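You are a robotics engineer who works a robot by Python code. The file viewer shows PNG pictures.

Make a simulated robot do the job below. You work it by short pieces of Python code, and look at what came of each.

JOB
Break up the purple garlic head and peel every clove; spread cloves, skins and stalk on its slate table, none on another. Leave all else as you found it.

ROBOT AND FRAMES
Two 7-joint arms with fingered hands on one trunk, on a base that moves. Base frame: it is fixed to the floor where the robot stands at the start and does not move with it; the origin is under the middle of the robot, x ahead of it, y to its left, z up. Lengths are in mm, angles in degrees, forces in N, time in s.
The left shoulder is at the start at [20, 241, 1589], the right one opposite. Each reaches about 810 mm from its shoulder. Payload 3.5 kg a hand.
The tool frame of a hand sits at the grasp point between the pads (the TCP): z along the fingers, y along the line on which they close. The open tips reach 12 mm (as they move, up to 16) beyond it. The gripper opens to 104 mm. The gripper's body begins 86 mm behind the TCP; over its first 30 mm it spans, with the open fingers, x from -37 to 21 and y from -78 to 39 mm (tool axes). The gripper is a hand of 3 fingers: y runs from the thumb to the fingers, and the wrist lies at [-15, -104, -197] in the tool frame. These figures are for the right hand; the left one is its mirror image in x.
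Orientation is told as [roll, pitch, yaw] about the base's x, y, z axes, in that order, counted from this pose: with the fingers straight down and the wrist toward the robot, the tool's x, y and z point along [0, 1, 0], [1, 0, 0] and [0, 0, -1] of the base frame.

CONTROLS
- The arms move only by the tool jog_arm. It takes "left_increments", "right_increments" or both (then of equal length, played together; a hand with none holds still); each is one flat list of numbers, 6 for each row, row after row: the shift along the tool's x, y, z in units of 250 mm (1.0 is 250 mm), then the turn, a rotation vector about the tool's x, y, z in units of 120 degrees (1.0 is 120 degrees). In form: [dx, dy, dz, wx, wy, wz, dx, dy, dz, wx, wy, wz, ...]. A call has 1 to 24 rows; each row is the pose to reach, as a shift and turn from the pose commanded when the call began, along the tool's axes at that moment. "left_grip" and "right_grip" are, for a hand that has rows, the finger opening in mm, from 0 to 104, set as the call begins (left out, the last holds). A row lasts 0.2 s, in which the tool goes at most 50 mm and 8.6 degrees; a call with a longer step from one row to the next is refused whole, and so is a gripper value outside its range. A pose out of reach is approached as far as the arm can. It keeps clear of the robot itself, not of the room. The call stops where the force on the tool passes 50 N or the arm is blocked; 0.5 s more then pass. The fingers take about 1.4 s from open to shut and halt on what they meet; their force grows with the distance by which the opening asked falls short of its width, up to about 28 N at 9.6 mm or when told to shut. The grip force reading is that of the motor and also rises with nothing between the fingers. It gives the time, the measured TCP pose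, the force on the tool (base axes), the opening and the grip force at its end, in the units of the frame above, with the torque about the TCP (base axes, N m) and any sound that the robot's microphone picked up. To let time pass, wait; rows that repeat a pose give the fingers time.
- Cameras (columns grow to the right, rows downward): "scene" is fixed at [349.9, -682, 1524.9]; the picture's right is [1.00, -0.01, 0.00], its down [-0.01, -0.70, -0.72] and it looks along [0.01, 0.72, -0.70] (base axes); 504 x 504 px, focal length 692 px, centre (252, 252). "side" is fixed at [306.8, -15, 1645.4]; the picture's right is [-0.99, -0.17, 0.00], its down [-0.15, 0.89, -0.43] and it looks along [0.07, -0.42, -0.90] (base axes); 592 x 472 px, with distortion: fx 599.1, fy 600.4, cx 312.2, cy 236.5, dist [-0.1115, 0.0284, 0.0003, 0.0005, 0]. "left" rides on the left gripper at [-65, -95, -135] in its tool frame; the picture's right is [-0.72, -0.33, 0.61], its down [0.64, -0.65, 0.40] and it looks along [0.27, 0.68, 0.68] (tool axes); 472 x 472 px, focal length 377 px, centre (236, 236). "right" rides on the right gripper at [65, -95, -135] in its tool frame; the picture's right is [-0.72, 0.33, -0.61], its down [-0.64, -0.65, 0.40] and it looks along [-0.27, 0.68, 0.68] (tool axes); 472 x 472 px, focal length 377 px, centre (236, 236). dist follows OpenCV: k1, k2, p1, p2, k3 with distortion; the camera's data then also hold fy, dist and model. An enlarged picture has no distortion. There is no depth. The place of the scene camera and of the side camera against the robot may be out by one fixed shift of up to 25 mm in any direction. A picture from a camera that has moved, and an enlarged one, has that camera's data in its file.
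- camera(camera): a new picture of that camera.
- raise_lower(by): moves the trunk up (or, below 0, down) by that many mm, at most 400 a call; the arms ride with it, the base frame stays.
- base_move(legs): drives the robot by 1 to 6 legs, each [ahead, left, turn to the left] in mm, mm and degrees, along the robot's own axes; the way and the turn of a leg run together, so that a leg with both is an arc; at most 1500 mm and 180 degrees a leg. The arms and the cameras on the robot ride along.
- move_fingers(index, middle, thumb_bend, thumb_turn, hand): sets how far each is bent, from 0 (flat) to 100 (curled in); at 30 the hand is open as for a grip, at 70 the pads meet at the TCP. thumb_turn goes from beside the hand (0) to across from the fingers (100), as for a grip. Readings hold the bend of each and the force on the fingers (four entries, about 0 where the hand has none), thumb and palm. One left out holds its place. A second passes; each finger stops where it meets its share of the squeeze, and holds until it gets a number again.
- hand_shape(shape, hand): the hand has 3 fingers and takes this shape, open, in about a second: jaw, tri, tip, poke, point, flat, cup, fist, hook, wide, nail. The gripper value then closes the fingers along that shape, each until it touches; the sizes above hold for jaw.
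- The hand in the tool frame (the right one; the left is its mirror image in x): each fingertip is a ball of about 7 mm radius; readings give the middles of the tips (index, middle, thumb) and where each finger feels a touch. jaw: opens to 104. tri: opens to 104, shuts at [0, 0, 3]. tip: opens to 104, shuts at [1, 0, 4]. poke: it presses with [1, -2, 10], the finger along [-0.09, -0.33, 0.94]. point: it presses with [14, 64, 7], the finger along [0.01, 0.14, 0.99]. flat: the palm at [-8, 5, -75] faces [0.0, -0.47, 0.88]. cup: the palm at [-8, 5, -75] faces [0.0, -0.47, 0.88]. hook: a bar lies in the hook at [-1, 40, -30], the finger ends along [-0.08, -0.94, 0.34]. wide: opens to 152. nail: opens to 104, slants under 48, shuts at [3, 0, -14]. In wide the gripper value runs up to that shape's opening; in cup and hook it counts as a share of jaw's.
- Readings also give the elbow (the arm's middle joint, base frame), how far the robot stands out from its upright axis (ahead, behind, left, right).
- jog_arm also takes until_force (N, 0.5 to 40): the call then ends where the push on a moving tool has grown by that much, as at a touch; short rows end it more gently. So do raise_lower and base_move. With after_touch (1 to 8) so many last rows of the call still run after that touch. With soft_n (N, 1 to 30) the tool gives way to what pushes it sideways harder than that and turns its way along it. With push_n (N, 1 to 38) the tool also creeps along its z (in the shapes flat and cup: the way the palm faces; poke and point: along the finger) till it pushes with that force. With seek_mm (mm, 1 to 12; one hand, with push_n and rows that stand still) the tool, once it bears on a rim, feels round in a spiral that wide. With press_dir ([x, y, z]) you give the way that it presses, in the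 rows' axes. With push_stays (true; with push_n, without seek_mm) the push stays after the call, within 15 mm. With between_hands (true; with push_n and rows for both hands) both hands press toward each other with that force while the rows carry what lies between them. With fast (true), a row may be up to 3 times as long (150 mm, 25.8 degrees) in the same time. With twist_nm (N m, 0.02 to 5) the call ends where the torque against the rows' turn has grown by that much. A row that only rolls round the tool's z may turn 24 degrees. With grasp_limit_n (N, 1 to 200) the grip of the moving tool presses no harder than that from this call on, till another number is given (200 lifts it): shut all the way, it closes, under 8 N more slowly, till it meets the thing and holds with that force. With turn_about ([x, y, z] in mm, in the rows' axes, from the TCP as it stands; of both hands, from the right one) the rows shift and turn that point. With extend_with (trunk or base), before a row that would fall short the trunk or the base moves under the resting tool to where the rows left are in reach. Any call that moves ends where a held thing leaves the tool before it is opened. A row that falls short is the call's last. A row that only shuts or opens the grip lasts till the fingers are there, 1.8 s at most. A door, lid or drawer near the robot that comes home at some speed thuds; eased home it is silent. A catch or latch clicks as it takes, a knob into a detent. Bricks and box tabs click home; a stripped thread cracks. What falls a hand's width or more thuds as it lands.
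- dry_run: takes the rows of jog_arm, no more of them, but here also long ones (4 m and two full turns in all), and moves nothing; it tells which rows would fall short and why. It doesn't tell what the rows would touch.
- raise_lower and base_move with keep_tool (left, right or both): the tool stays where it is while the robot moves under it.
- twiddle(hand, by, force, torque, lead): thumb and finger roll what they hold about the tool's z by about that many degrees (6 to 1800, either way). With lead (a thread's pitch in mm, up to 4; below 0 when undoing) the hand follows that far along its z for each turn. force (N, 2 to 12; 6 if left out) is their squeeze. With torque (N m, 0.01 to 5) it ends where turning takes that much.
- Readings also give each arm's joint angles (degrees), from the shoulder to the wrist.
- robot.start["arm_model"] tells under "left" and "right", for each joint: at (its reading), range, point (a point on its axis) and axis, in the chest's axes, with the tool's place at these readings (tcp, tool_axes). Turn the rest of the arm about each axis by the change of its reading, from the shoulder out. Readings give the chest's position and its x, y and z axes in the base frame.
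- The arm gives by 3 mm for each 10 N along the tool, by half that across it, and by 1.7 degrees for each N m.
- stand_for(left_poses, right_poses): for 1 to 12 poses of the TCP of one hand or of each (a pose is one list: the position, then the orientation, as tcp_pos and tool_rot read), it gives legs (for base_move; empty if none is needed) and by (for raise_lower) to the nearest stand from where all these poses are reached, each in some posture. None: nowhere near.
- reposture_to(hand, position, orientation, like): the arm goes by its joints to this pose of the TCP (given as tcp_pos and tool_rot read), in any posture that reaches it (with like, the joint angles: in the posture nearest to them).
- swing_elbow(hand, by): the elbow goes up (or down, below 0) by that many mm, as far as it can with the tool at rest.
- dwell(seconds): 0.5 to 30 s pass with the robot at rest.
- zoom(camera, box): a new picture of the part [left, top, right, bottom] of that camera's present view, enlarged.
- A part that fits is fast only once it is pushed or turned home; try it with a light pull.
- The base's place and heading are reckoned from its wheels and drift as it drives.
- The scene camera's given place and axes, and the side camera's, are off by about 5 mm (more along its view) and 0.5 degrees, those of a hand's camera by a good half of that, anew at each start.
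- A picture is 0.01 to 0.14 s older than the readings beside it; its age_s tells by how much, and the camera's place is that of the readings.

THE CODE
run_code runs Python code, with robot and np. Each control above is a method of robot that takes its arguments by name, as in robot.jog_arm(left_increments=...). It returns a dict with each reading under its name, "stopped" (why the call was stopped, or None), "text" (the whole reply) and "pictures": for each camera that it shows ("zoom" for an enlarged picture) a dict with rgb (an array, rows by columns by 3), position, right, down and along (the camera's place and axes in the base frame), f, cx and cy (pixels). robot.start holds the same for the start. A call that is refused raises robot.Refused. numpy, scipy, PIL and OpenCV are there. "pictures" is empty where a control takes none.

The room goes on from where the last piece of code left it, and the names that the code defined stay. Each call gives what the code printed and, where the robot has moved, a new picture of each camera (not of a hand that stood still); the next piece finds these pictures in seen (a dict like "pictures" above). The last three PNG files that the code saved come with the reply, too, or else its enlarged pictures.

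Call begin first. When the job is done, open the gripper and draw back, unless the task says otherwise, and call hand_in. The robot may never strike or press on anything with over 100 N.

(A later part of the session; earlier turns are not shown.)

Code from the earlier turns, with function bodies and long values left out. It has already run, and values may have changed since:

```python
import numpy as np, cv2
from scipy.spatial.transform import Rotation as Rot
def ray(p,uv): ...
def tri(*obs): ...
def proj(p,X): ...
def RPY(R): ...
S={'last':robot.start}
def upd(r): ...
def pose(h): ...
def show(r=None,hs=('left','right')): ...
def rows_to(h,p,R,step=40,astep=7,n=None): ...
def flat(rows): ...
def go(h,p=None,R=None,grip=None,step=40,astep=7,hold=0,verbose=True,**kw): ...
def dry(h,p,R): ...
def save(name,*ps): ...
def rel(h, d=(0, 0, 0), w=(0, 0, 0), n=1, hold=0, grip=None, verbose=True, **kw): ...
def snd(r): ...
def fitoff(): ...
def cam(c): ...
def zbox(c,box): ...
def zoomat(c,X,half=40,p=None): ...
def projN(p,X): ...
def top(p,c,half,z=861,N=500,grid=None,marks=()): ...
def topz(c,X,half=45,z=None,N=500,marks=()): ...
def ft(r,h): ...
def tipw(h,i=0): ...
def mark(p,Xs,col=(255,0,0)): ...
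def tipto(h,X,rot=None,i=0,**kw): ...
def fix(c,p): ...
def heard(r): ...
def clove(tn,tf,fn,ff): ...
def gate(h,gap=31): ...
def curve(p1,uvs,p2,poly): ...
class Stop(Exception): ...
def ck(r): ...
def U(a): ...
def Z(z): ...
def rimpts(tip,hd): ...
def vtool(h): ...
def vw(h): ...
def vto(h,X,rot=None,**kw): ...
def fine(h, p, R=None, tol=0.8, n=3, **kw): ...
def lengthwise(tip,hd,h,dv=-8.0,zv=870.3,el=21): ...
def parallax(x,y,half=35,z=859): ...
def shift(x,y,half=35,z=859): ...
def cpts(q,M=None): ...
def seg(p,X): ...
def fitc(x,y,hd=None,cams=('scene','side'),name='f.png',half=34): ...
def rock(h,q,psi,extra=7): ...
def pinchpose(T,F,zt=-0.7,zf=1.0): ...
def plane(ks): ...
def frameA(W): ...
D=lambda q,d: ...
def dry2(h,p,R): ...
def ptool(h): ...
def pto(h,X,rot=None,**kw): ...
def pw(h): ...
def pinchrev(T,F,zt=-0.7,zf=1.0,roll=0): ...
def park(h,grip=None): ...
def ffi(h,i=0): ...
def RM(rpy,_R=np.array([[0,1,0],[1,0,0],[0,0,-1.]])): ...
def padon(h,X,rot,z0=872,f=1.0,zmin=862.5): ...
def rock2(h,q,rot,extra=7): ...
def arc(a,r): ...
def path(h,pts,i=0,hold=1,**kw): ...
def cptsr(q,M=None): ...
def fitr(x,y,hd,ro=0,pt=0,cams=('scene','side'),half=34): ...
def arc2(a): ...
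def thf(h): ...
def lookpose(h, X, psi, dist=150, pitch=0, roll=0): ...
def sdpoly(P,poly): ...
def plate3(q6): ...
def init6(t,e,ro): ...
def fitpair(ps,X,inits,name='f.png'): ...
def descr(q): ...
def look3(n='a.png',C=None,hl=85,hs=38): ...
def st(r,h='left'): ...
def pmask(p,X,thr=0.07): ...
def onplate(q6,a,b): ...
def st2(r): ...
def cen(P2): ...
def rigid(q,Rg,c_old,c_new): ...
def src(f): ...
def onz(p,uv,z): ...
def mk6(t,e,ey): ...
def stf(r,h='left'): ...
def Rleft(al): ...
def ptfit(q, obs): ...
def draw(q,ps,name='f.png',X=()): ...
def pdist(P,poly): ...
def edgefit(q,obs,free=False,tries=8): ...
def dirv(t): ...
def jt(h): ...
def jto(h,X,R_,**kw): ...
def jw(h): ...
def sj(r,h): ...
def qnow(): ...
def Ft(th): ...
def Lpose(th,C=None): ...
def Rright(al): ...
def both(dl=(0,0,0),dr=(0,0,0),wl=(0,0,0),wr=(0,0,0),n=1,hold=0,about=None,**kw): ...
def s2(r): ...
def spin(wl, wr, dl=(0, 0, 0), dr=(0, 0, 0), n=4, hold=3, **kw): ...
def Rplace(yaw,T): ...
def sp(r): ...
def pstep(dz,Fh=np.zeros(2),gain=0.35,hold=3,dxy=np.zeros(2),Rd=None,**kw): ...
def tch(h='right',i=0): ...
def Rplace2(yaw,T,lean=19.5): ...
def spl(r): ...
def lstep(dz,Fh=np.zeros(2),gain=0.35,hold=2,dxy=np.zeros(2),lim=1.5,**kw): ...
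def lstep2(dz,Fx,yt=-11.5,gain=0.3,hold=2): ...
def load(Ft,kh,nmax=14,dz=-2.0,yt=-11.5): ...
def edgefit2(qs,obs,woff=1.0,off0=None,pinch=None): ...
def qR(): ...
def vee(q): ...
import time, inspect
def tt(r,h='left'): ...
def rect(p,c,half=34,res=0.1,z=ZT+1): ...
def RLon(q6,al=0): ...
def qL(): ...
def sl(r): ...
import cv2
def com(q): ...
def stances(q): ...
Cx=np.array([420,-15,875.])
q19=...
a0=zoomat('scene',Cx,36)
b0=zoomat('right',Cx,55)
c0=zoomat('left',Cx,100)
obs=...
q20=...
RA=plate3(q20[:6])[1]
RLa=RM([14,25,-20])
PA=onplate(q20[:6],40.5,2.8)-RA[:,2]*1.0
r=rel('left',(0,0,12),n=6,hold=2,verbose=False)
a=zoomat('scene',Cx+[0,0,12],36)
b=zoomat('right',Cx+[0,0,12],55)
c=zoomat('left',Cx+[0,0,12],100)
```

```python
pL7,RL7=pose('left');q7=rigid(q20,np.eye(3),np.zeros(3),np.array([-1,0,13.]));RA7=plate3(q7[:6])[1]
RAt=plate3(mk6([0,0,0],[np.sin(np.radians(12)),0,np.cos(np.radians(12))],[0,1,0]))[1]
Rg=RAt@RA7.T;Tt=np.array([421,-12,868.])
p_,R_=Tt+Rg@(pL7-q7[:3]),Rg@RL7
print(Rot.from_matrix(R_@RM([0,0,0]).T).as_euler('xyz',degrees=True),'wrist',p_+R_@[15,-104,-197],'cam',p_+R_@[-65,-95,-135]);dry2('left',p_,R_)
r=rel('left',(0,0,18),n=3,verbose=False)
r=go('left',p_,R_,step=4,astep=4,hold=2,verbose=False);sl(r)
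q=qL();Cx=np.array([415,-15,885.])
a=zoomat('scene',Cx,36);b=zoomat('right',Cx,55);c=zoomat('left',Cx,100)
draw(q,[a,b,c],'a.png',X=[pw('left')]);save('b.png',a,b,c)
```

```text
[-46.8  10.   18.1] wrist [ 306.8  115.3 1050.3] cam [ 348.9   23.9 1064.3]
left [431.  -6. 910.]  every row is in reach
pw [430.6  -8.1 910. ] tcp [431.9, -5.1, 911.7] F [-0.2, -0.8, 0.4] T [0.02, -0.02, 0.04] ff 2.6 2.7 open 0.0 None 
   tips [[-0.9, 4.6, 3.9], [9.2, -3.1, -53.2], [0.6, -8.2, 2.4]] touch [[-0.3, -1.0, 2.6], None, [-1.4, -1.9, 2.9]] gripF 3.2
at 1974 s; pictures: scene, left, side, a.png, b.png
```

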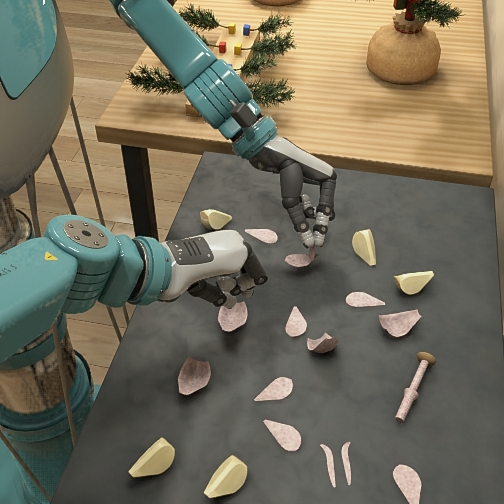

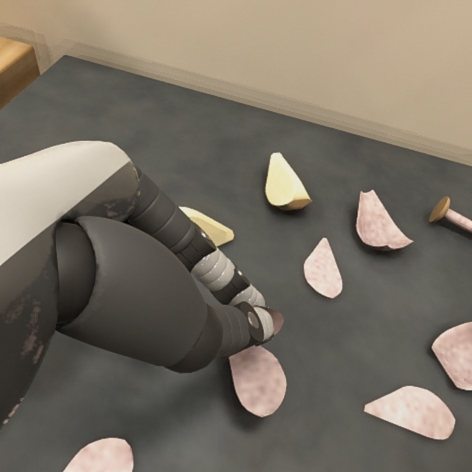

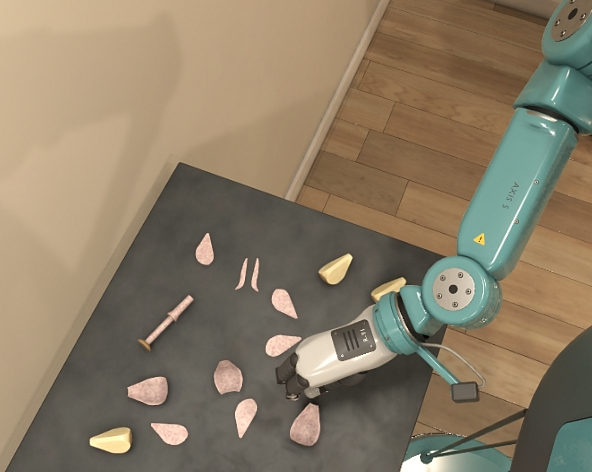

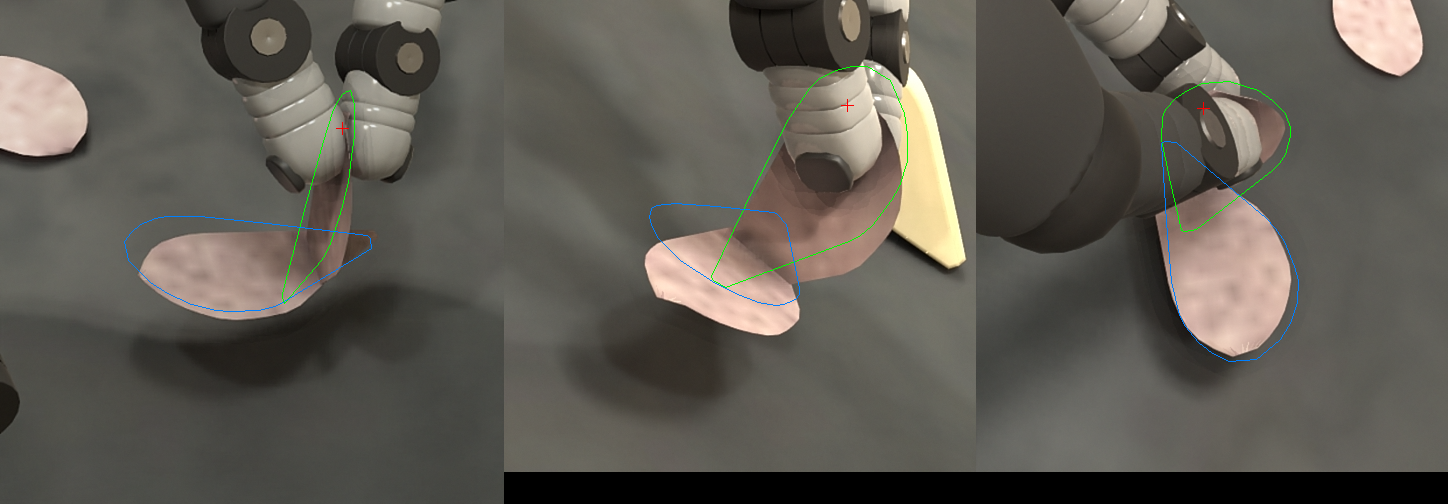

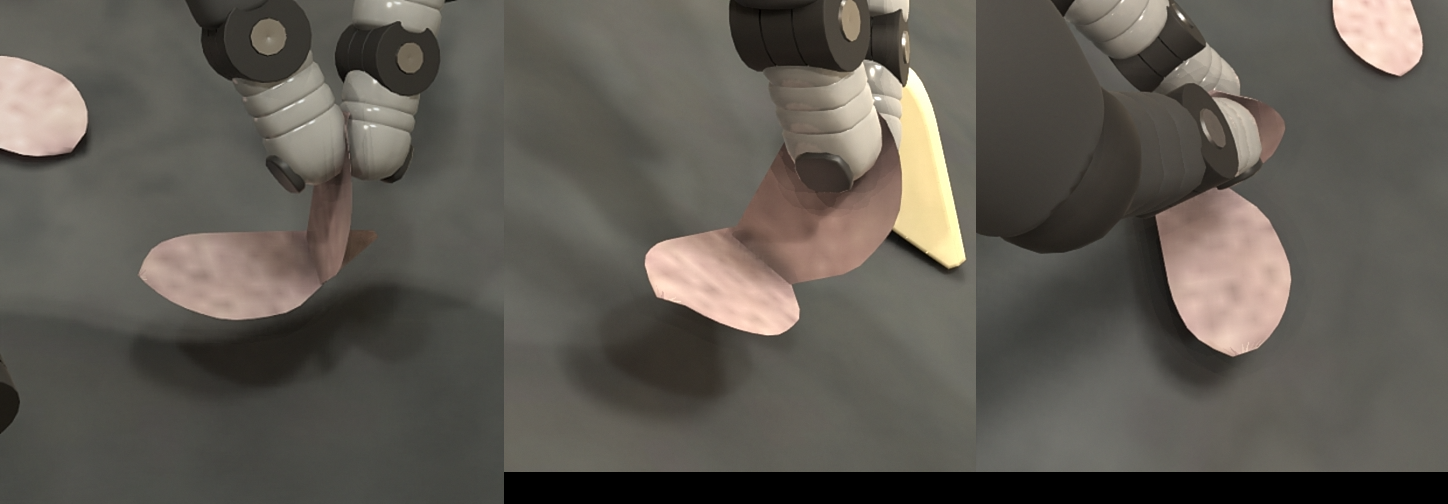

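```python
obs=[(1,a,[(139,274),(148,255),(165,241),(195,234),(250,232),(305,231),(352,230),(376,231),(375,238),(345,264),(322,283),(300,305),(270,316),(235,320),(195,311),(160,295)]),
(0,a,[(306,228),(311,190),(322,283),(338,272),(348,240),(352,190),(347,115)]),
(1,b,[(228,228),(190,234),(160,240),(146,249),(141,265),(152,295),(190,310),(230,329),(270,335),(292,325),(296,310),(288,285)]),
(0,b,[(230,228),(255,185),(280,145),(288,285),(320,278),(355,268),(385,235),(398,195),(395,150),(380,118)]),
(0,c,[(240,94),(270,98),(295,109),(308,127),(303,146),(288,162)]),
(1,c,[(181,215),(190,265),(200,305),(220,338),(255,356),(282,349),(305,315),(315,275),(305,240),(280,208),(252,188)])]
q21=edgefit2([q,rigid(q,Rot.from_euler('xy',[8,-8],degrees=True).as_matrix(),pw('left'),pw('left'))],obs,woff=0.7,off0=[-0.8,3.9,-1,0]);descr(q21);draw(q21,[a,b,c],'a.png')
RA=plate3(q21[:6])[1]
print('pinch in A',RA.T@(pw('left')-q21[:3]),pw('left'))
print((RA.T@pose('left')[1]).round(2).tolist())
```

```text
rms 0.69 [-0.4  4.  -0.7  0.3]
P tip [424.5 -10.2 867.9] ex [0.13, -0.02, 0.99] ey [-0.08, 1.0, 0.03] n [-0.99, -0.08, 0.13] zmin 867.9 zmax 918.0 cross at 12.7 [426.1 -10.5 880.5] seam in plate [0.03, -1.0, 0.0]
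Q tip [439.7  -3.3 878.7] ex [-0.91, -0.39, 0.12] ey [-0.39, 0.92, 0.04] n [-0.12, -0.01, -0.99] zmin 878.7 zmax 884.6 cross at 15.0 [426.   -9.2 880.5] seam in plate [0.32, -0.95, 0.0]
seam dir [0.08, -1.0, 0.0] angle 89.49094747400774
pinch in A [42.6  2.9 -0.8] [430.6  -8.1 910. ]
[[-0.77, -0.06, -0.64], [0.61, 0.23, -0.76], [0.19, -0.97, -0.14]]
at 1974 s; pictures: a.png
```

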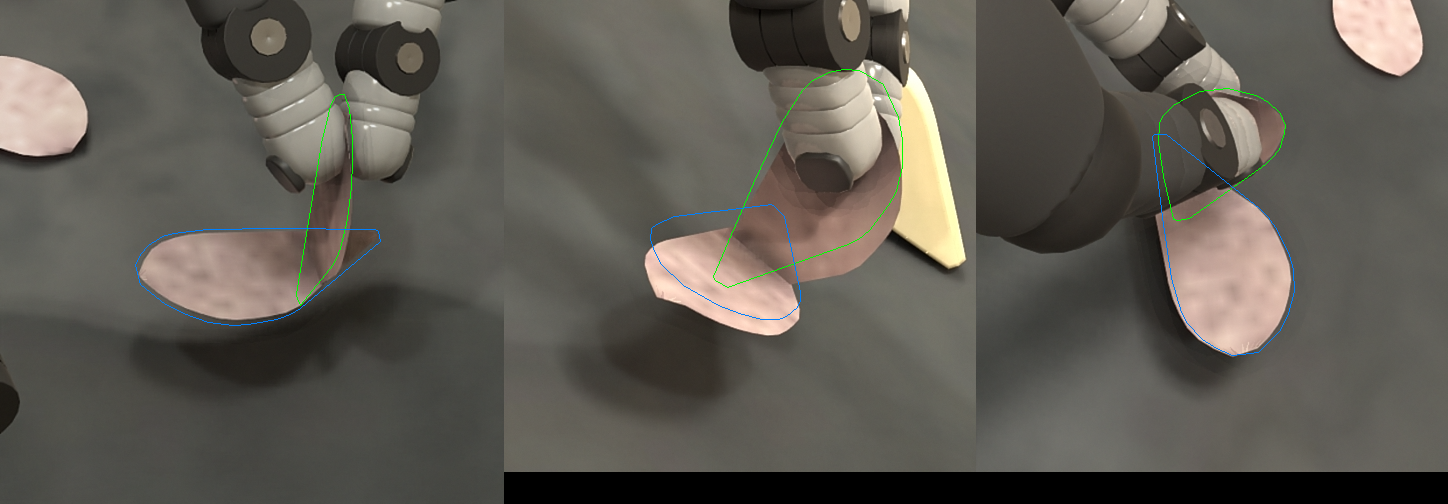

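```python
pL7,RL7=pose('left');q7=q21.copy();RA7=plate3(q7[:6])[1]
RAt=Rot.from_euler('z',-12,degrees=True).as_matrix()@plate3(mk6([0,0,0],[np.sin(np.radians(17)),0,np.cos(np.radians(17))],[0,1,0]))[1]
Rg=RAt@RA7.T;Tt=np.array([418,-8,865.])
p_,R_=Tt+Rg@(pL7-q7[:3]),Rg@RL7
r=go('left',p_,R_,step=3,astep=3,hold=2,verbose=False);st(r)
r=rel('left',(0,0,-10),n=20,until_force=1.6,verbose=False);st(r)
q=qL();descr(q)
r=rel('right',(0,-10,25),n=2,verbose=False)
r=upd(robot.hand_shape(shape='point',hand='right'))
r=upd(robot.dwell(seconds=1))
r=tipto('right',[385,-60,945],[0,-9,40],step=15,hold=1,verbose=False,until_force=5);print(tipw('right'),r['stopped'])
Cx=np.array([413,-10,878.])
a=zoomat('scene',Cx,36);b=zoomat('right',Cx,55);c=zoomat('left',Cx,100)
draw(q,[a,b,c],'a.png',X=[pw('left')]);save('b.png',a,b,c)
```

```text
[430.9  -8.3 904. ] F [1.0, -0.3, -0.4] ff 2.8 2.6 open 0.0 None 
[432.3  -9.6 900.8] F [-0.5, 0.5, 0.8] ff 2.7 2.8 open 0.0 None stopped in row 11 (left hand): the force on the tool changed
P tip [419.1  -7.9 859.4] ex [0.29, -0.07, 0.96] ey [0.21, 0.98, 0.01] n [-0.94, 0.19, 0.29] zmin 859.4 zmax 907.8 cross at 12.7 [422.7  -8.8 871.6] seam in plate [0.03, -1.0, -0.0]
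Q tip [437.3  -5.6 867.4] ex [-0.95, -0.13, 0.28] ey [-0.11, 0.99, 0.07] n [-0.28, 0.04, -0.96] zmin 867.4 zmax 881.4 cross at 15.0 [422.9  -7.5 871.6] seam in plate [0.32, -0.95, 0.0]
seam dir [-0.2, -0.98, 0.02] angle 89.49094747400777
[383.6 -58.9 945. ] None
at 1984 s; pictures: scene, right, left, side, a.png, b.png
```

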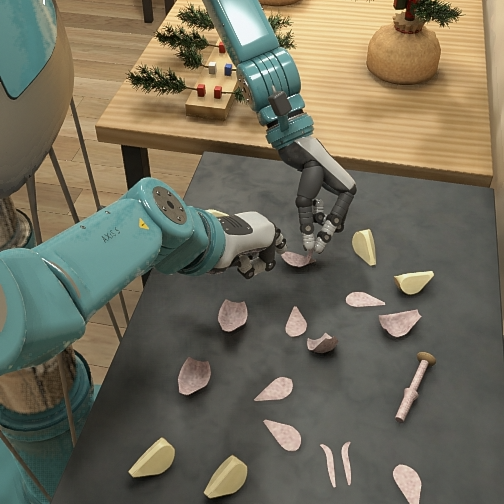

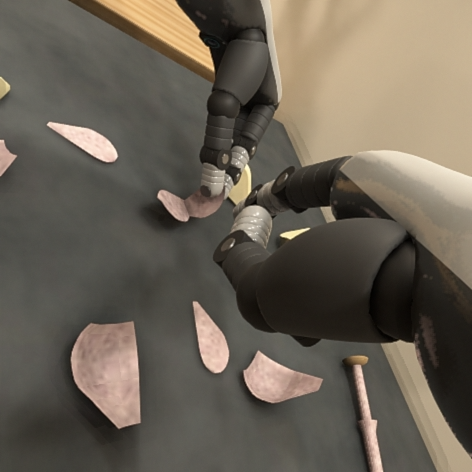

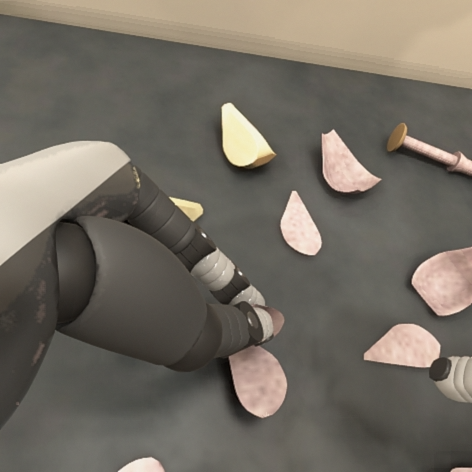

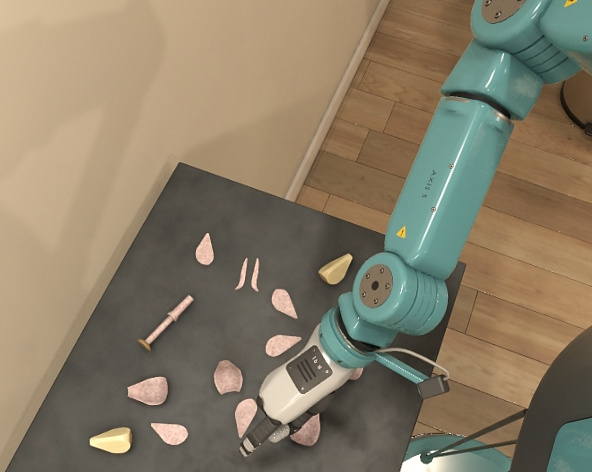

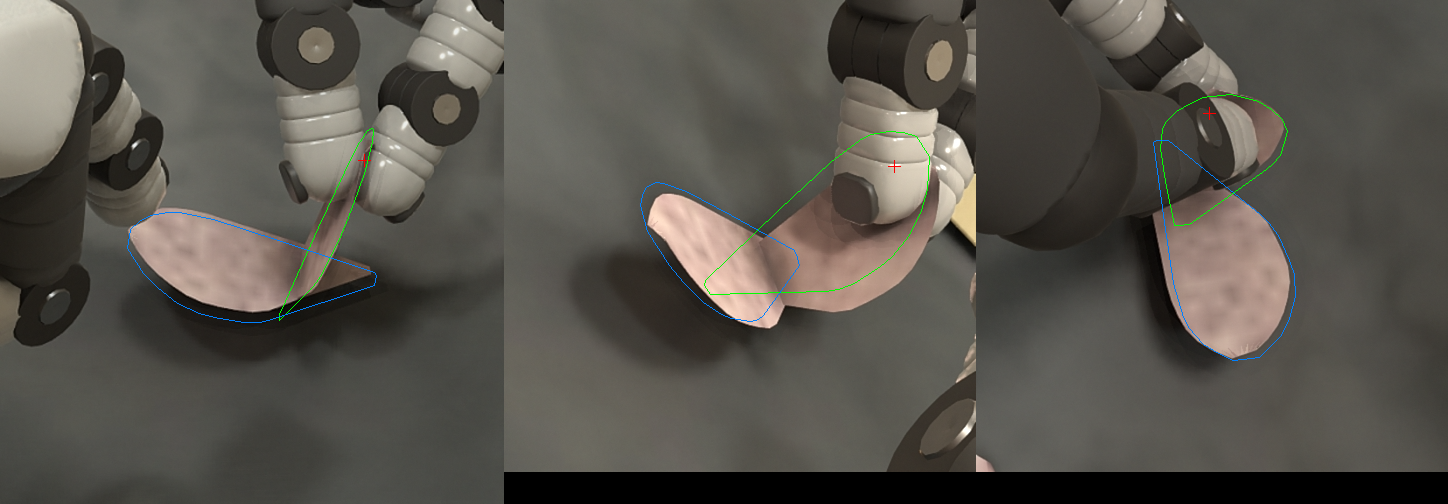

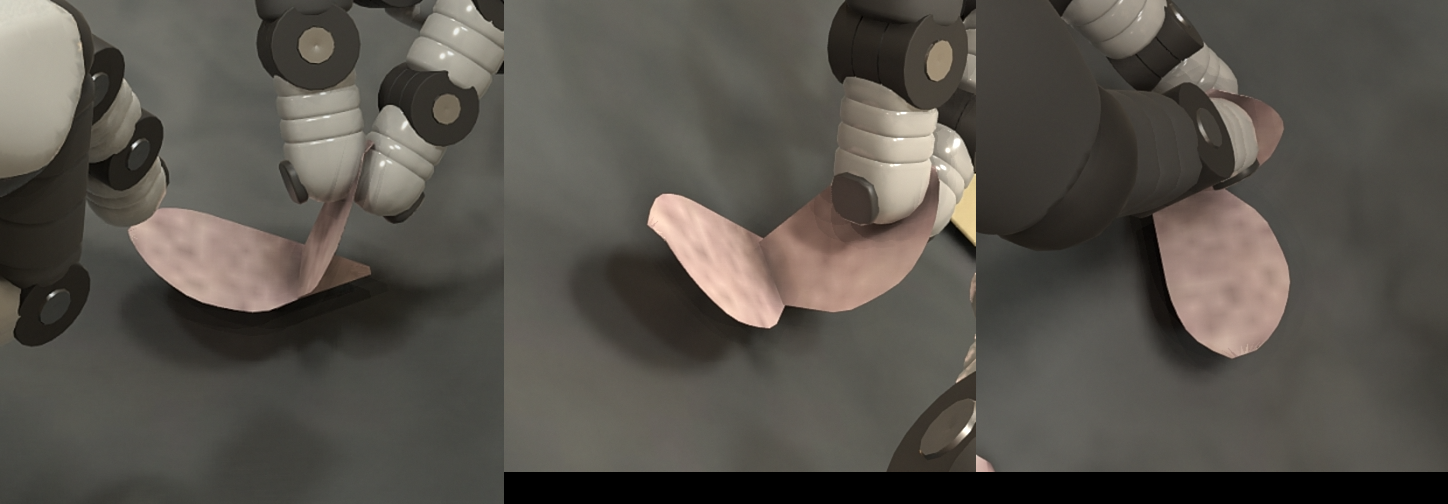

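```python
r=rel('left',(0,0,-1.2),n=2,hold=1,verbose=False);st(r)
offR=np.array([1.8,1.8,0]);Pp=np.array([417.4,-8.2,880.])+offR
r=tipto('right',Pp+[-14,-12,24],[0,-9,40],step=10,hold=1,verbose=False,until_force=4);sp(r)
r=tipto('right',Pp+[-4,-2,7],[0,-9,40],step=3,hold=2,verbose=False,until_force=3);sp(r)
r=tipto('right',Pp+[-3,0,4],[0,-9,40],step=3,hold=2,verbose=False,until_force=3);sp(r)
a=zoomat('scene',Cx,36);b=zoomat('right',Cx,55);c=zoomat('left',Cx,100)
save('b.png',*[mark(p,[tipw('right')-offR]) for p in (a,b,c)])
```

```text
[429.6  -9.8 902.2] F [0.7, 0.3, 2.2] ff 2.9 3.0 open 0.0 None 
R tip [406.7 -20.  904. ] tool [14.4, 61.1, -0.1] F [0.0, -0.2, 0.5] ff [0.0, 0.0, 0.1, 0.0, 0.1, 0.0] | L [432.1  -9.8 900. ] F [-0.2, 0.7, 2.5] ff 3.1 3.1 None 
R tip [416.4  -7.  887.2] tool [13.0, 62.3, 0.6] F [-1.5, 0.0, -0.8] ff [0.1, 0.0, 0.0, 0.0, 0.0, 0.0] | L [433.   -9.8 899.9] F [1.3, 0.3, 1.9] ff 3.5 4.4 None 
R tip [416.8  -5.7 885.1] tool [14.1, 62.8, 0.4] F [-1.5, -0.2, 1.0] ff [0.0, 0.0, 0.1, 0.1, 0.0, 0.0] | L [432.7  -9.1 899. ] F [1.2, -0.3, 2.2] ff 3.4 4.5 None
at 1991 s; pictures: scene, right, side, b.png
```

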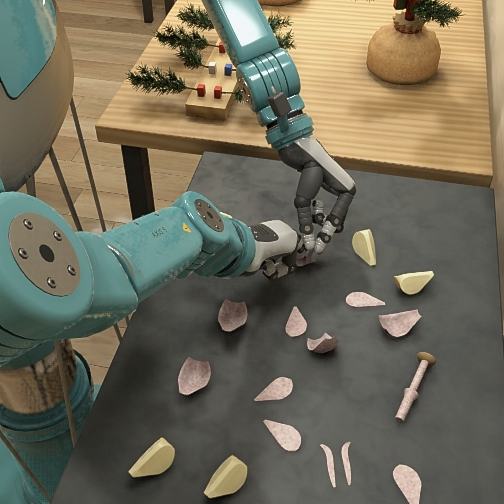

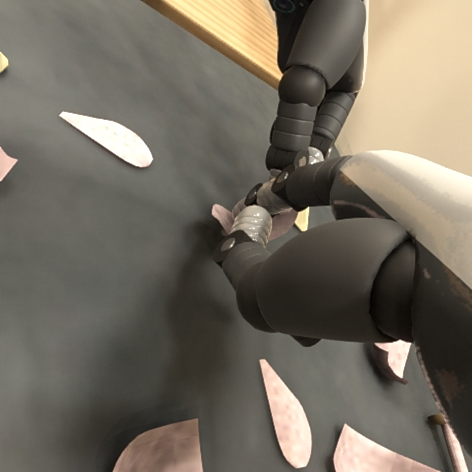

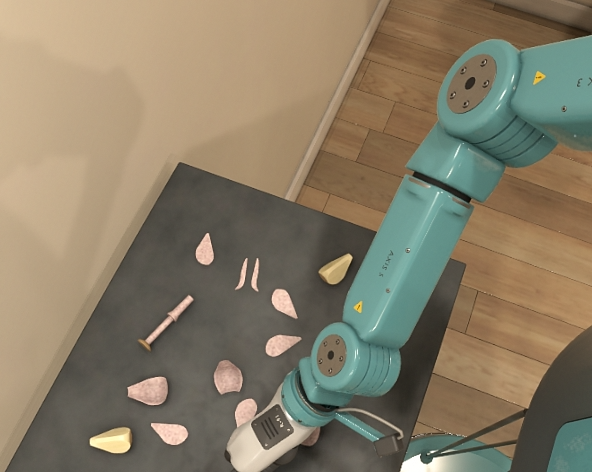

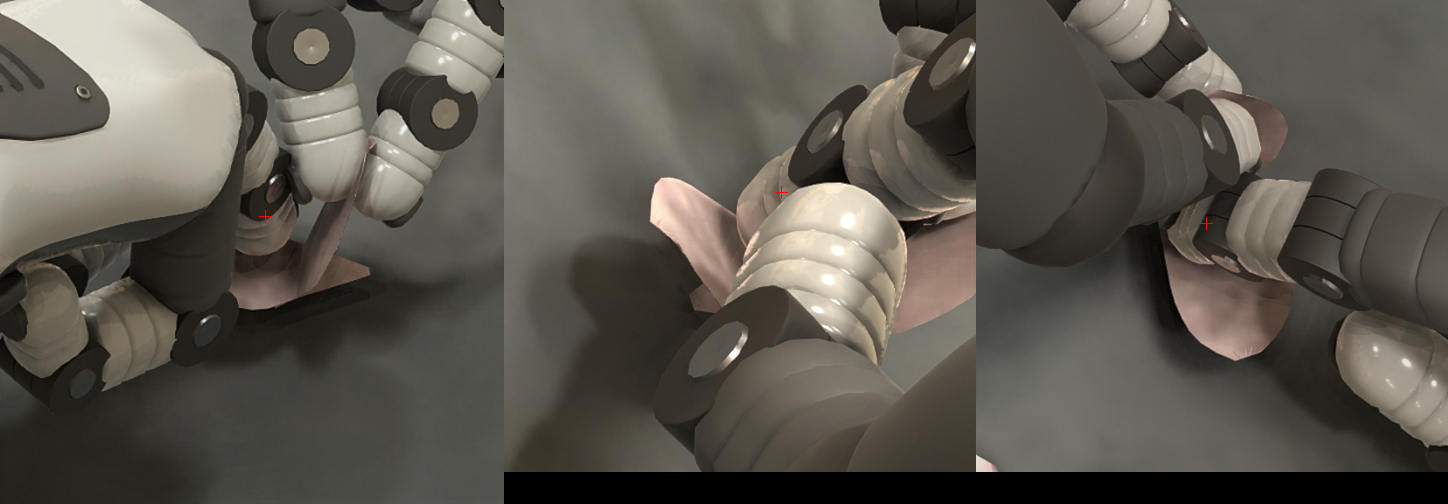

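```python
r=rel('right',(-0.8,-1.5,-1),n=2,hold=1,verbose=False);sp(r)
r=rel('right',(0,0,-8),n=16,until_force=2.5,verbose=False);sp(r);print(tch())
r=rel('right',(0,0,-2),n=4,hold=1,verbose=False);sp(r);print(tch())
a=zoomat('scene',Cx,30);c=zoomat('left',Cx,90)
save('b.png',*[mark(p,[tipw('right')-offR]) for p in (a,c)])
```

```text
R tip [416.3  -9.5 882.6] tool [12.8, 62.6, 0.2] F [-0.1, -0.2, -0.5] ff [0.0, 0.1, 0.1, 0.0, 0.0, 0.0] | L [432.6  -9.2 899. ] F [1.1, -0.9, 1.1] ff 3.3 4.0 None 
R tip [416.2  -8.7 880.6] tool [14.3, 62.7, 0.8] F [0.4, 0.1, 1.2] ff [1.4, 0.0, 0.0, 0.0, 0.0, 0.0] | L [431.5  -9.5 900.2] F [0.0, 0.7, 2.1] ff 2.7 2.8 None stopped in row 11 (right hand): the force on 
[-1.4  0.4 -4.4]
R tip [414.8  -7.4 878.5] tool [14.3, 62.7, 0.8] F [-0.4, -0.4, 4.0] ff [3.5, 0.0, 0.0, 0.0, 0.0, 0.0] | L [431.5  -9.6 900.3] F [-0.2, 0.6, 0.9] ff 2.5 3.8 None 
[-1.8 -0.7 -3.3]
at 1996 s; pictures: scene, right, side, b.png
```

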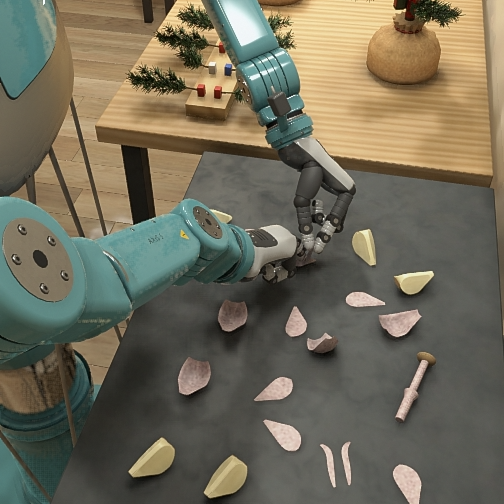

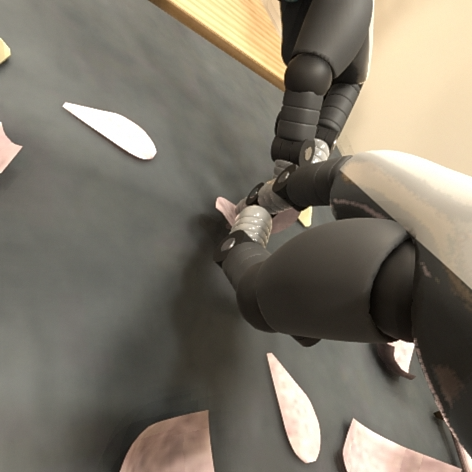

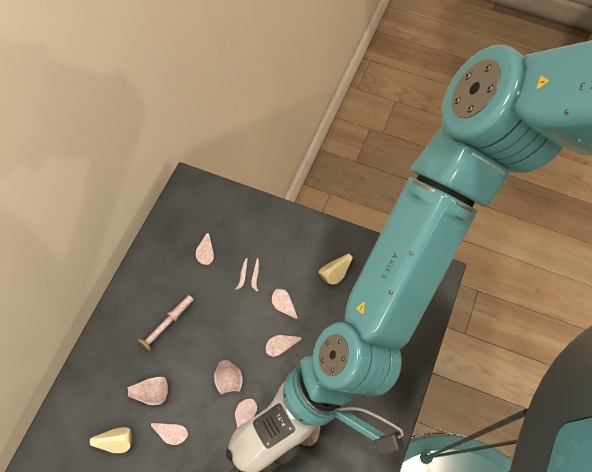

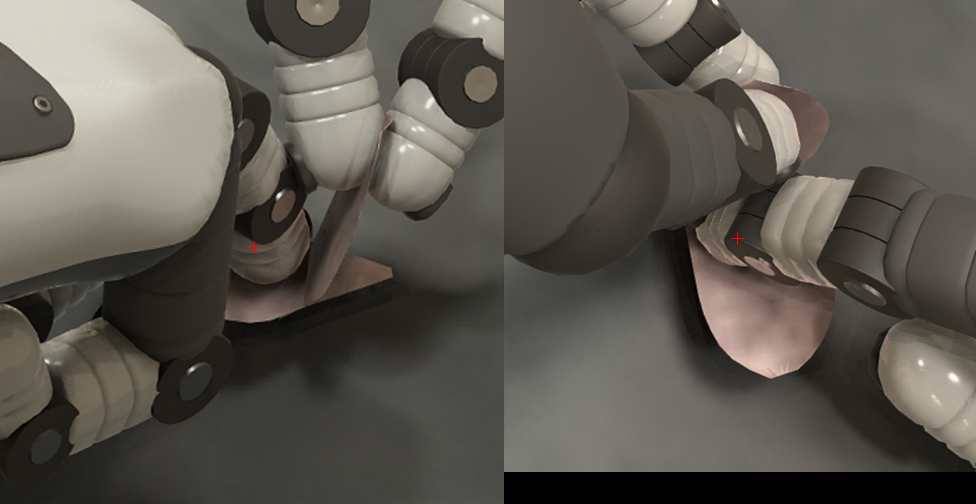

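```python
nH=np.array([0.98,-0.2]);sH=np.array([0.2,0.98]);RPd=RM([0,-9,40])
s0=float(np.array([419.3,-7.6])@sH)
def reg(Ft,kn=0.06,gs=0.4,gn=0.3,gz=0.25,dzmax=2.0,F=None,hold=2,quiet=False):
    r=S['last'];F=np.array(r['right_wrist_force'] if F is None else F);p_,R_=pose('right');t_=tipw('right')
    w=Rot.from_matrix(RPd@R_.T).as_rotvec()*0.5
    if np.linalg.norm(w)>np.radians(2):w*=np.radians(2)/np.linalg.norm(w)
    dn=np.clip(gn*(F[:2]@nH+kn*F[2]),-1.2,1.2)
    ds=np.clip(gs*(s0-t_[:2]@sH)+0.1*(F[:2]@sH),-1.2,1.2)
    dz=np.clip(gz*(F[2]-Ft),-dzmax,3)
    d=np.r_[dn*nH+ds*sH,dz]+(Rot.from_rotvec(w).as_matrix()-np.eye(3))@(p_-t_)
    r=rel('right',d,np.degrees(w),n=2,hold=hold,verbose=False)
    if not quiet: sq(r)
    return r
def sq(r):
    t_=tipw('right');F=np.array(r.get('right_mean force',r['right_wrist_force']));FL=np.array(r.get('left_mean force',r['left_wrist_force']))
    print('t%.0f'%r['t'],'tip n %.1f s %.1f z %.1f'%(t_[:2]@nH-409,t_[:2]@sH-s0,t_[2]),'F n %.1f s %.1f z %.1f'%(F[:2]@nH,F[:2]@sH,F[2]),'ff',r['right_finger forces'][0],'| L n %.1f s %.1f z %.1f'%(FL[:2]@nH,FL[:2]@sH,FL[2]),'ff',r['left_finger forces'][0],r['left_finger forces'][4],heard(r),(r['stopped'] or '')[:40])
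for k in range(14):
    r=reg(23)
    if r['stopped'] or r['right_wrist_force'][2]>21 or tipw('right')[2]<870 or abs(tipw('right')[:2]@sH-s0)>4:break
a=zoomat('scene',Cx+[8,0,-3],24);c=zoomat('left',Cx,90)
save('b.png',a,c)
```

```text
t1997 tip n 0.3 s 0.3 z 879.9 F n -0.1 s -1.3 z 6.1 ff 6.2 | L n 0.2 s 0.3 z 1.5 ff 2.2 4.5 None 
t1998 tip n -0.3 s 0.0 z 878.6 F n -0.4 s -1.8 z 7.9 ff 7.8 | L n -0.6 s -0.3 z 1.1 ff 2.1 6.1 None 
t1999 tip n 0.7 s -1.3 z 879.3 F n -0.9 s -1.8 z 9.6 ff 9.2 | L n 0.1 s 0.3 z 0.6 ff 2.2 4.9 None 
t2001 tip n 0.6 s -1.0 z 879.0 F n -1.0 s -2.7 z 12.6 ff 12.4 | L n 0.1 s 0.5 z 0.8 ff 2.3 6.7 None 
t2002 tip n 1.8 s 0.2 z 878.2 F n -1.6 s -3.1 z 14.2 ff 14.3 | L n 0.0 s -0.5 z 0.3 ff 2.2 5.0 None 
t2003 tip n 1.0 s -0.3 z 878.6 F n -1.8 s -3.7 z 17.1 ff 17.9 | L n 0.3 s 1.0 z 0.8 ff 2.4 7.0 None 
t2004 tip n 1.0 s 0.1 z 877.8 F n -2.0 s -4.7 z 19.4 ff 21.1 | L n 0.2 s 2.0 z 0.7 ff 2.4 6.7 None 
t2004 tip n 0.8 s -0.5 z 877.5 F n -1.7 s -3.5 z 19.9 ff 21.0 | L n -0.6 s 0.1 z 0.5 ff 2.1 7.4 None 
t2006 tip n 1.0 s 0.0 z 877.8 F n -2.2 s -3.8 z 20.6 ff 23.0 | L n -0.5 s 0.9 z 1.3 ff 2.4 7.5 None 
t2007 tip n 1.3 s -0.0 z 877.7 F n -2.2 s -3.9 z 22.1 ff 23.9 | L n 0.3 s 1.1 z 0.8 ff 2.3 8.0 None
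at 2007 s; pictures: scene, right, side, b.png
```

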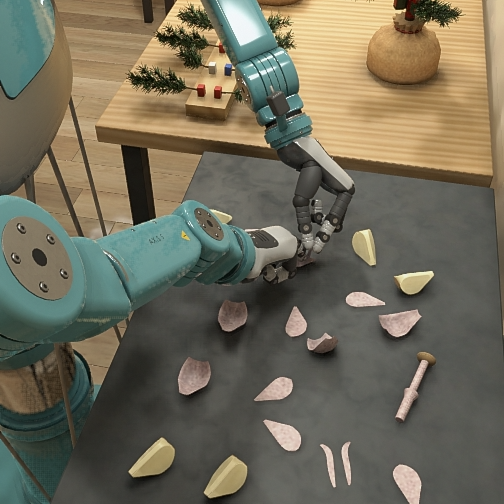

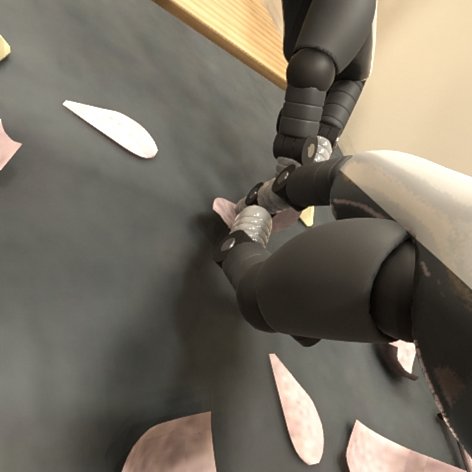

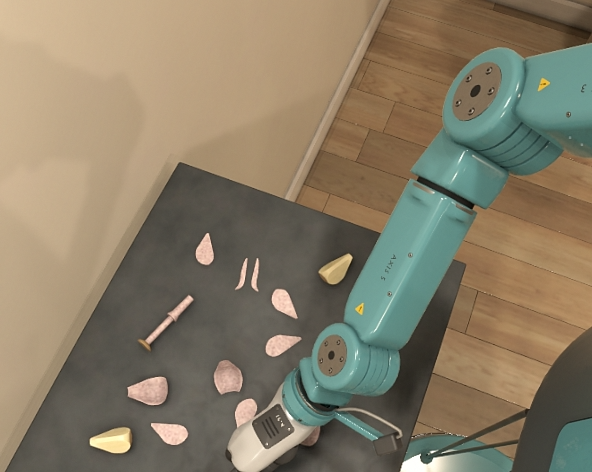

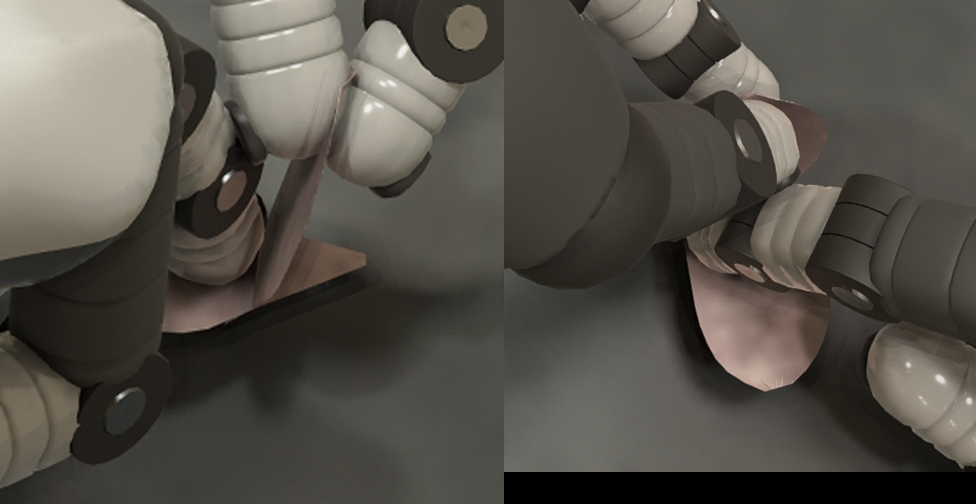

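```python
for k in range(2):
    r=rel('left',np.r_[nH*1.8,-0.6],n=2,hold=1,verbose=False);sq(r)
    r=reg(22);r=reg(22)
s0+=0.7
for k in range(16):
    r=reg(39,kn=0.05)
    if r['stopped'] or r['right_wrist_force'][2]>37.5 or tipw('right')[2]<870 or abs(tipw('right')[:2]@sH-s0)>4:break
a=zoomat('scene',Cx+[8,0,-3],24);c=zoomat('left',Cx,90)
save('b.png',a,c)
```

```text
t2008 tip n 2.0 s -1.6 z 877.0 F n -1.6 s -4.1 z 22.3 ff 25.8 | L n -1.5 s -0.4 z 0.0 ff 1.4 4.4 None 
t2009 tip n 2.3 s -1.1 z 877.4 F n -1.2 s -3.3 z 22.1 ff 25.5 | L n -0.6 s 0.5 z 1.1 ff 1.9 6.4 None 
t2010 tip n 3.7 s -1.4 z 877.1 F n -1.4 s -3.1 z 22.9 ff 25.3 | L n -0.5 s 1.4 z 1.2 ff 2.0 7.0 None 
t2011 tip n 2.4 s -1.3 z 878.8 F n -0.0 s -3.4 z 22.4 ff 24.5 | L n -2.1 s 0.2 z 1.1 ff 1.5 5.7 None 
t2012 tip n 1.2 s 0.1 z 877.3 F n 0.5 s -2.4 z 21.5 ff 23.3 | L n -1.4 s 0.8 z 1.8 ff 1.6 5.8 None 
t2012 tip n 1.5 s -0.2 z 877.4 F n -0.2 s -3.0 z 22.5 ff 23.9 | L n -0.8 s 0.8 z 1.3 ff 1.8 6.1 None 
t2013 tip n 1.4 s -0.7 z 877.3 F n -1.3 s -4.1 z 25.0 ff 27.6 | L n -0.5 s 1.3 z 1.2 ff 1.9 6.0 None 
t2014 tip n 2.0 s 0.1 z 877.8 F n -2.4 s -5.2 z 28.5 ff 31.3 | L n -0.4 s 1.0 z 1.2 ff 2.1 5.3 None 
t2016 tip n 1.1 s -0.4 z 879.2 F n -3.2 s -7.3 z 31.2 ff 35.4 | L n -1.2 s 0.8 z 1.2 ff 1.7 4.0 None 
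t2017 tip n 3.2 s -0.8 z 879.5 F n -2.9 s -5.3 z 32.1 ff 37.0 | L n -0.8 s 0.5 z 1.6 ff 1.6 5.0 None 
t2018 tip n 2.0 s 0.2 z 879.0 F n -1.8 s -5.2 z 34.2 ff 38.9 | L n -1.2 s 0.8 z 1.9 ff 1.9 5.1 None 
t2019 tip n 2.6 s -0.2 z 879.1 F n -3.0 s -5.8 z 36.0 ff 40.8 | L n -1.4 s -0.4 z 1.4 ff 1.6 4.6 None 
t2020 tip n 2.7 s 0.5 z 877.1 F n -2.2 s -5.1 z 36.5 ff 43.5 | L n -1.3 s 0.5 z 1.0 ff 1.7 4.1 None 
t2021 tip n 2.4 s 0.3 z 877.7 F n -1.2 s -3.3 z 36.0 ff 43.1 | L n -0.7 s 0.6 z 1.3 ff 1.9 4.9 None 
t2022 tip n 2.1 s 0.8 z 876.3 F n -1.6 s -3.5 z 38.1 ff 45.1 | L n -0.9 s -0.2 z 1.4 ff 2.0 5.4 None
at 2022 s; pictures: scene, side, b.png
```

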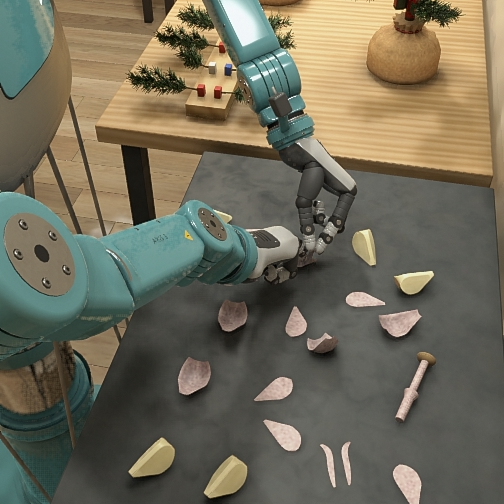

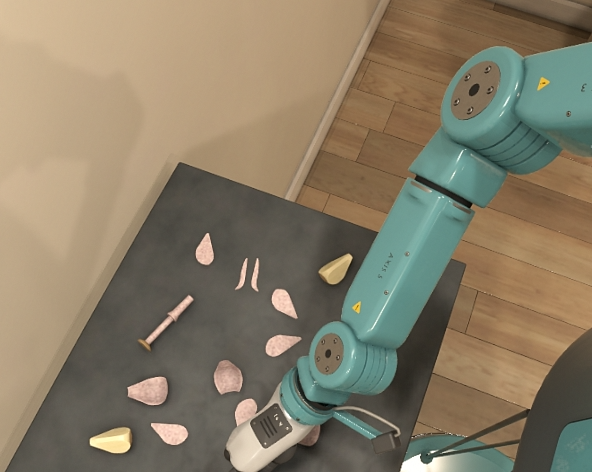

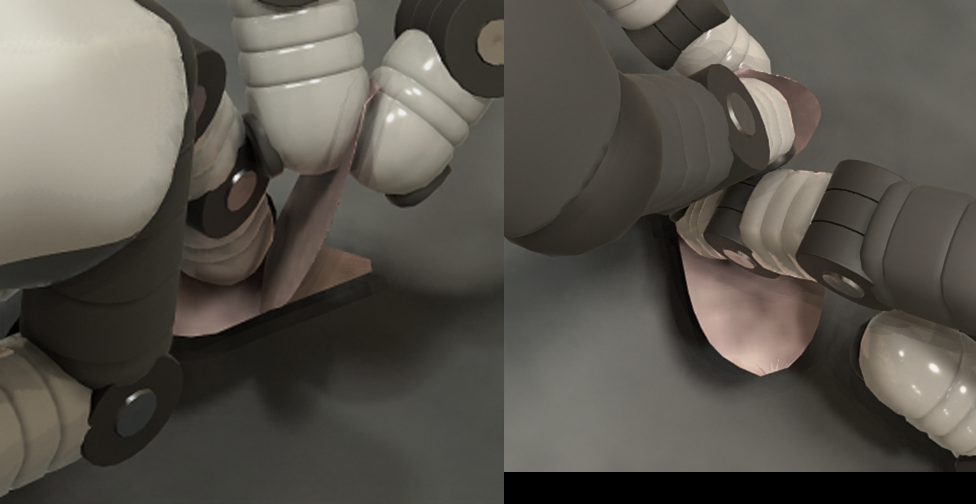

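```python
Zc=Cx+[8,0,-3];log=[]
def snap():
    z=zoomat('scene',Zc,24);log.append((S['last']['t'],z));return z
def holdfor(T,Ft=40,every=6,dt=1.5):
    t0=S['last']['t'];k=0
    while S['last']['t']-t0<T:
        r=upd(robot.dwell(seconds=dt));F=np.array(r['right_mean force']);t_=tipw('right')
        if k%every==0:sq(r)
        k+=1
        if r['stopped'] or F[2]<Ft-12 or t_[2]<866 or abs(t_[:2]@sH-s0)>4 or heard(r):
            print('EVENT');sq(r);return False
        if abs(F[2]-Ft)>2 or abs(t_[:2]@sH-s0)>1.3 or abs(F[:2]@nH+0.05*F[2])>1.5:
            r=reg(Ft,kn=0.05,F=F,quiet=True,gs=0.3,gz=0.3)
            if r['stopped']:print('STOP');sq(r);return False
    return True
z0=snap();w0=time.time()
ok=holdfor(90);print(ok,time.time()-w0)
z1=snap();c=zoomat('left',Cx,90)
save('b.png',z0,z1,c)
```

```text
t2023 tip n 1.7 s 0.4 z 877.5 F n -1.9 s -3.1 z 38.7 ff 46.1 | L n -0.8 s -0.2 z 1.5 ff 1.9 4.9 None 
t2035 tip n 2.9 s 0.3 z 876.9 F n -1.0 s -0.7 z 38.9 ff 46.5 | L n -1.4 s -0.3 z 1.4 ff 1.7 5.9 None 
t2045 tip n 1.3 s -0.6 z 879.0 F n -2.2 s -1.4 z 40.3 ff 48.8 | L n -1.2 s -0.2 z 1.2 ff 1.9 6.0 None 
t2055 tip n 1.2 s 0.5 z 877.9 F n -2.1 s -1.2 z 39.1 ff 47.7 | L n -0.9 s 0.5 z 1.6 ff 2.2 8.1 None 
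t2065 tip n 2.4 s 0.1 z 877.6 F n -2.7 s -3.1 z 39.5 ff 50.0 | L n -0.5 s 0.5 z 1.7 ff 1.7 6.3 None 
t2074 tip n 2.3 s -0.4 z 877.9 F n -2.3 s -2.0 z 40.1 ff 50.1 | L n -0.4 s 0.8 z 1.2 ff 1.8 4.9 None 
t2083 tip n 2.9 s 0.2 z 877.1 F n -2.5 s -3.0 z 39.6 ff 50.4 | L n -0.6 s 0.7 z 1.3 ff 1.9 5.8 None 
t2092 tip n 2.9 s 0.4 z 877.7 F n -2.9 s -2.9 z 39.8 ff 50.3 | L n -0.6 s 0.3 z 2.1 ff 1.9 6.5 None 
t2101 tip n 2.5 s -0.0 z 877.8 F n -2.7 s -2.5 z 40.0 ff 50.1 | L n -0.3 s -0.0 z 2.1 ff 1.9 7.5 None 
t2111 tip n 1.7 s 1.2 z 879.3 F n -1.8 s -1.9 z 39.5 ff 49.8 | L n -0.6 s -0.2 z 2.3 ff 1.9 8.4 None 
True 83.9514057636261
at 2112 s; pictures: scene, side, b.png
```

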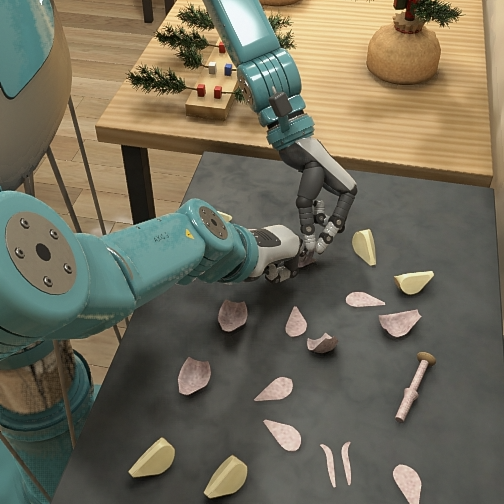

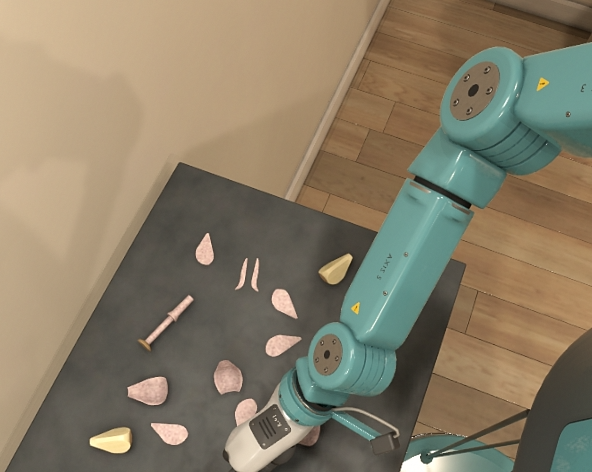

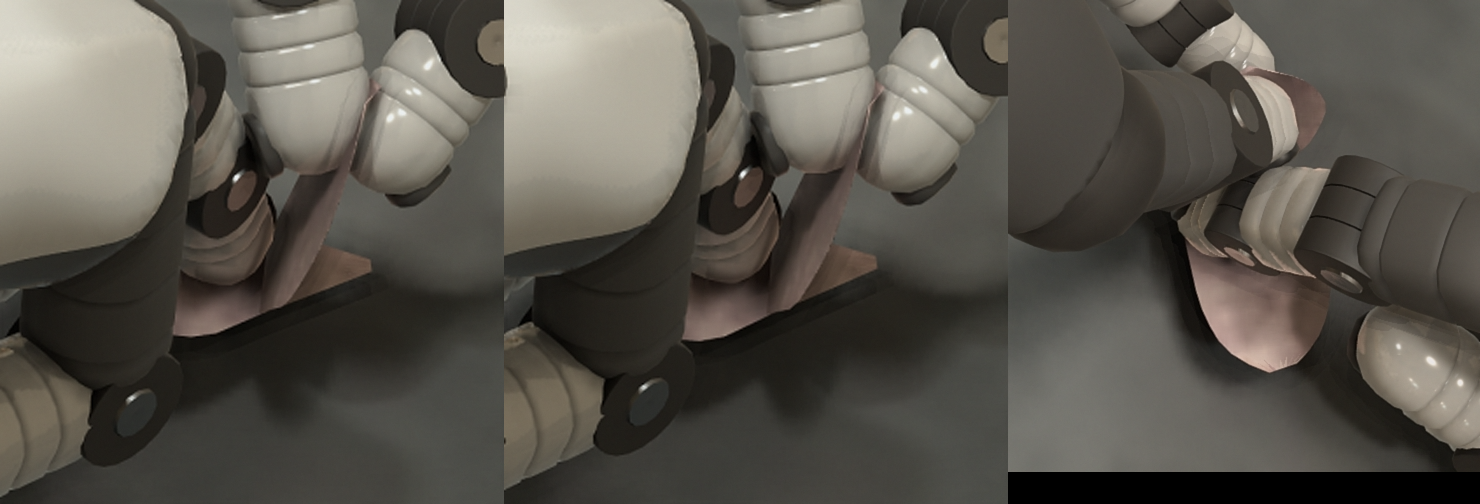

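```python
w0=time.time()
ok=holdfor(120,every=20);z2=snap()
if ok: ok=holdfor(120,every=20)
print(ok,time.time()-w0)
z3=snap();c=zoomat('left',Cx,90)
def crop(z): return cv2.resize(np.clip(z['rgb'][60:360,160:400].astype(float)*1.5,0,255).astype('u1'),None,fx=2,fy=2,interpolation=cv2.INTER_CUBIC)
save('b.png',crop(z0),crop(z1),crop(z3))
```

```text
t2114 tip n 2.7 s -0.7 z 877.8 F n -1.4 s -0.7 z 39.7 ff 49.6 | L n -0.2 s -0.2 z 2.4 ff 1.8 7.8 None 
t2146 tip n 2.3 s 0.3 z 877.9 F n -2.0 s -1.9 z 39.8 ff 50.6 | L n -0.6 s 0.4 z 2.9 ff 2.0 7.8 None 
t2177 tip n 2.7 s -0.4 z 877.0 F n -1.7 s -0.7 z 39.4 ff 49.4 | L n -0.2 s -0.2 z 2.5 ff 2.0 7.8 None 
t2208 tip n 3.3 s 0.5 z 877.7 F n -2.5 s -1.6 z 40.0 ff 50.5 | L n -0.0 s 0.3 z 2.1 ff 2.0 7.2 None 
t2234 tip n 1.8 s -0.1 z 877.9 F n -1.4 s 1.1 z 40.3 ff 50.2 | L n -0.4 s -0.9 z 2.6 ff 1.8 8.5 None 
t2266 tip n 2.0 s 0.2 z 878.5 F n -1.9 s 1.2 z 40.6 ff 50.9 | L n -0.6 s -1.2 z 2.2 ff 1.9 8.0 None 
t2296 tip n 2.0 s 0.0 z 876.7 F n -2.1 s 1.2 z 40.5 ff 50.5 | L n -0.4 s -1.1 z 2.1 ff 1.9 8.0 None 
t2326 tip n 2.5 s 0.5 z 878.9 F n -2.0 s 1.2 z 40.7 ff 50.6 | L n -0.2 s -1.0 z 2.0 ff 2.0 8.1 None 
True 220.9635260105133
at 2354 s; pictures: scene, side, b.png
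```

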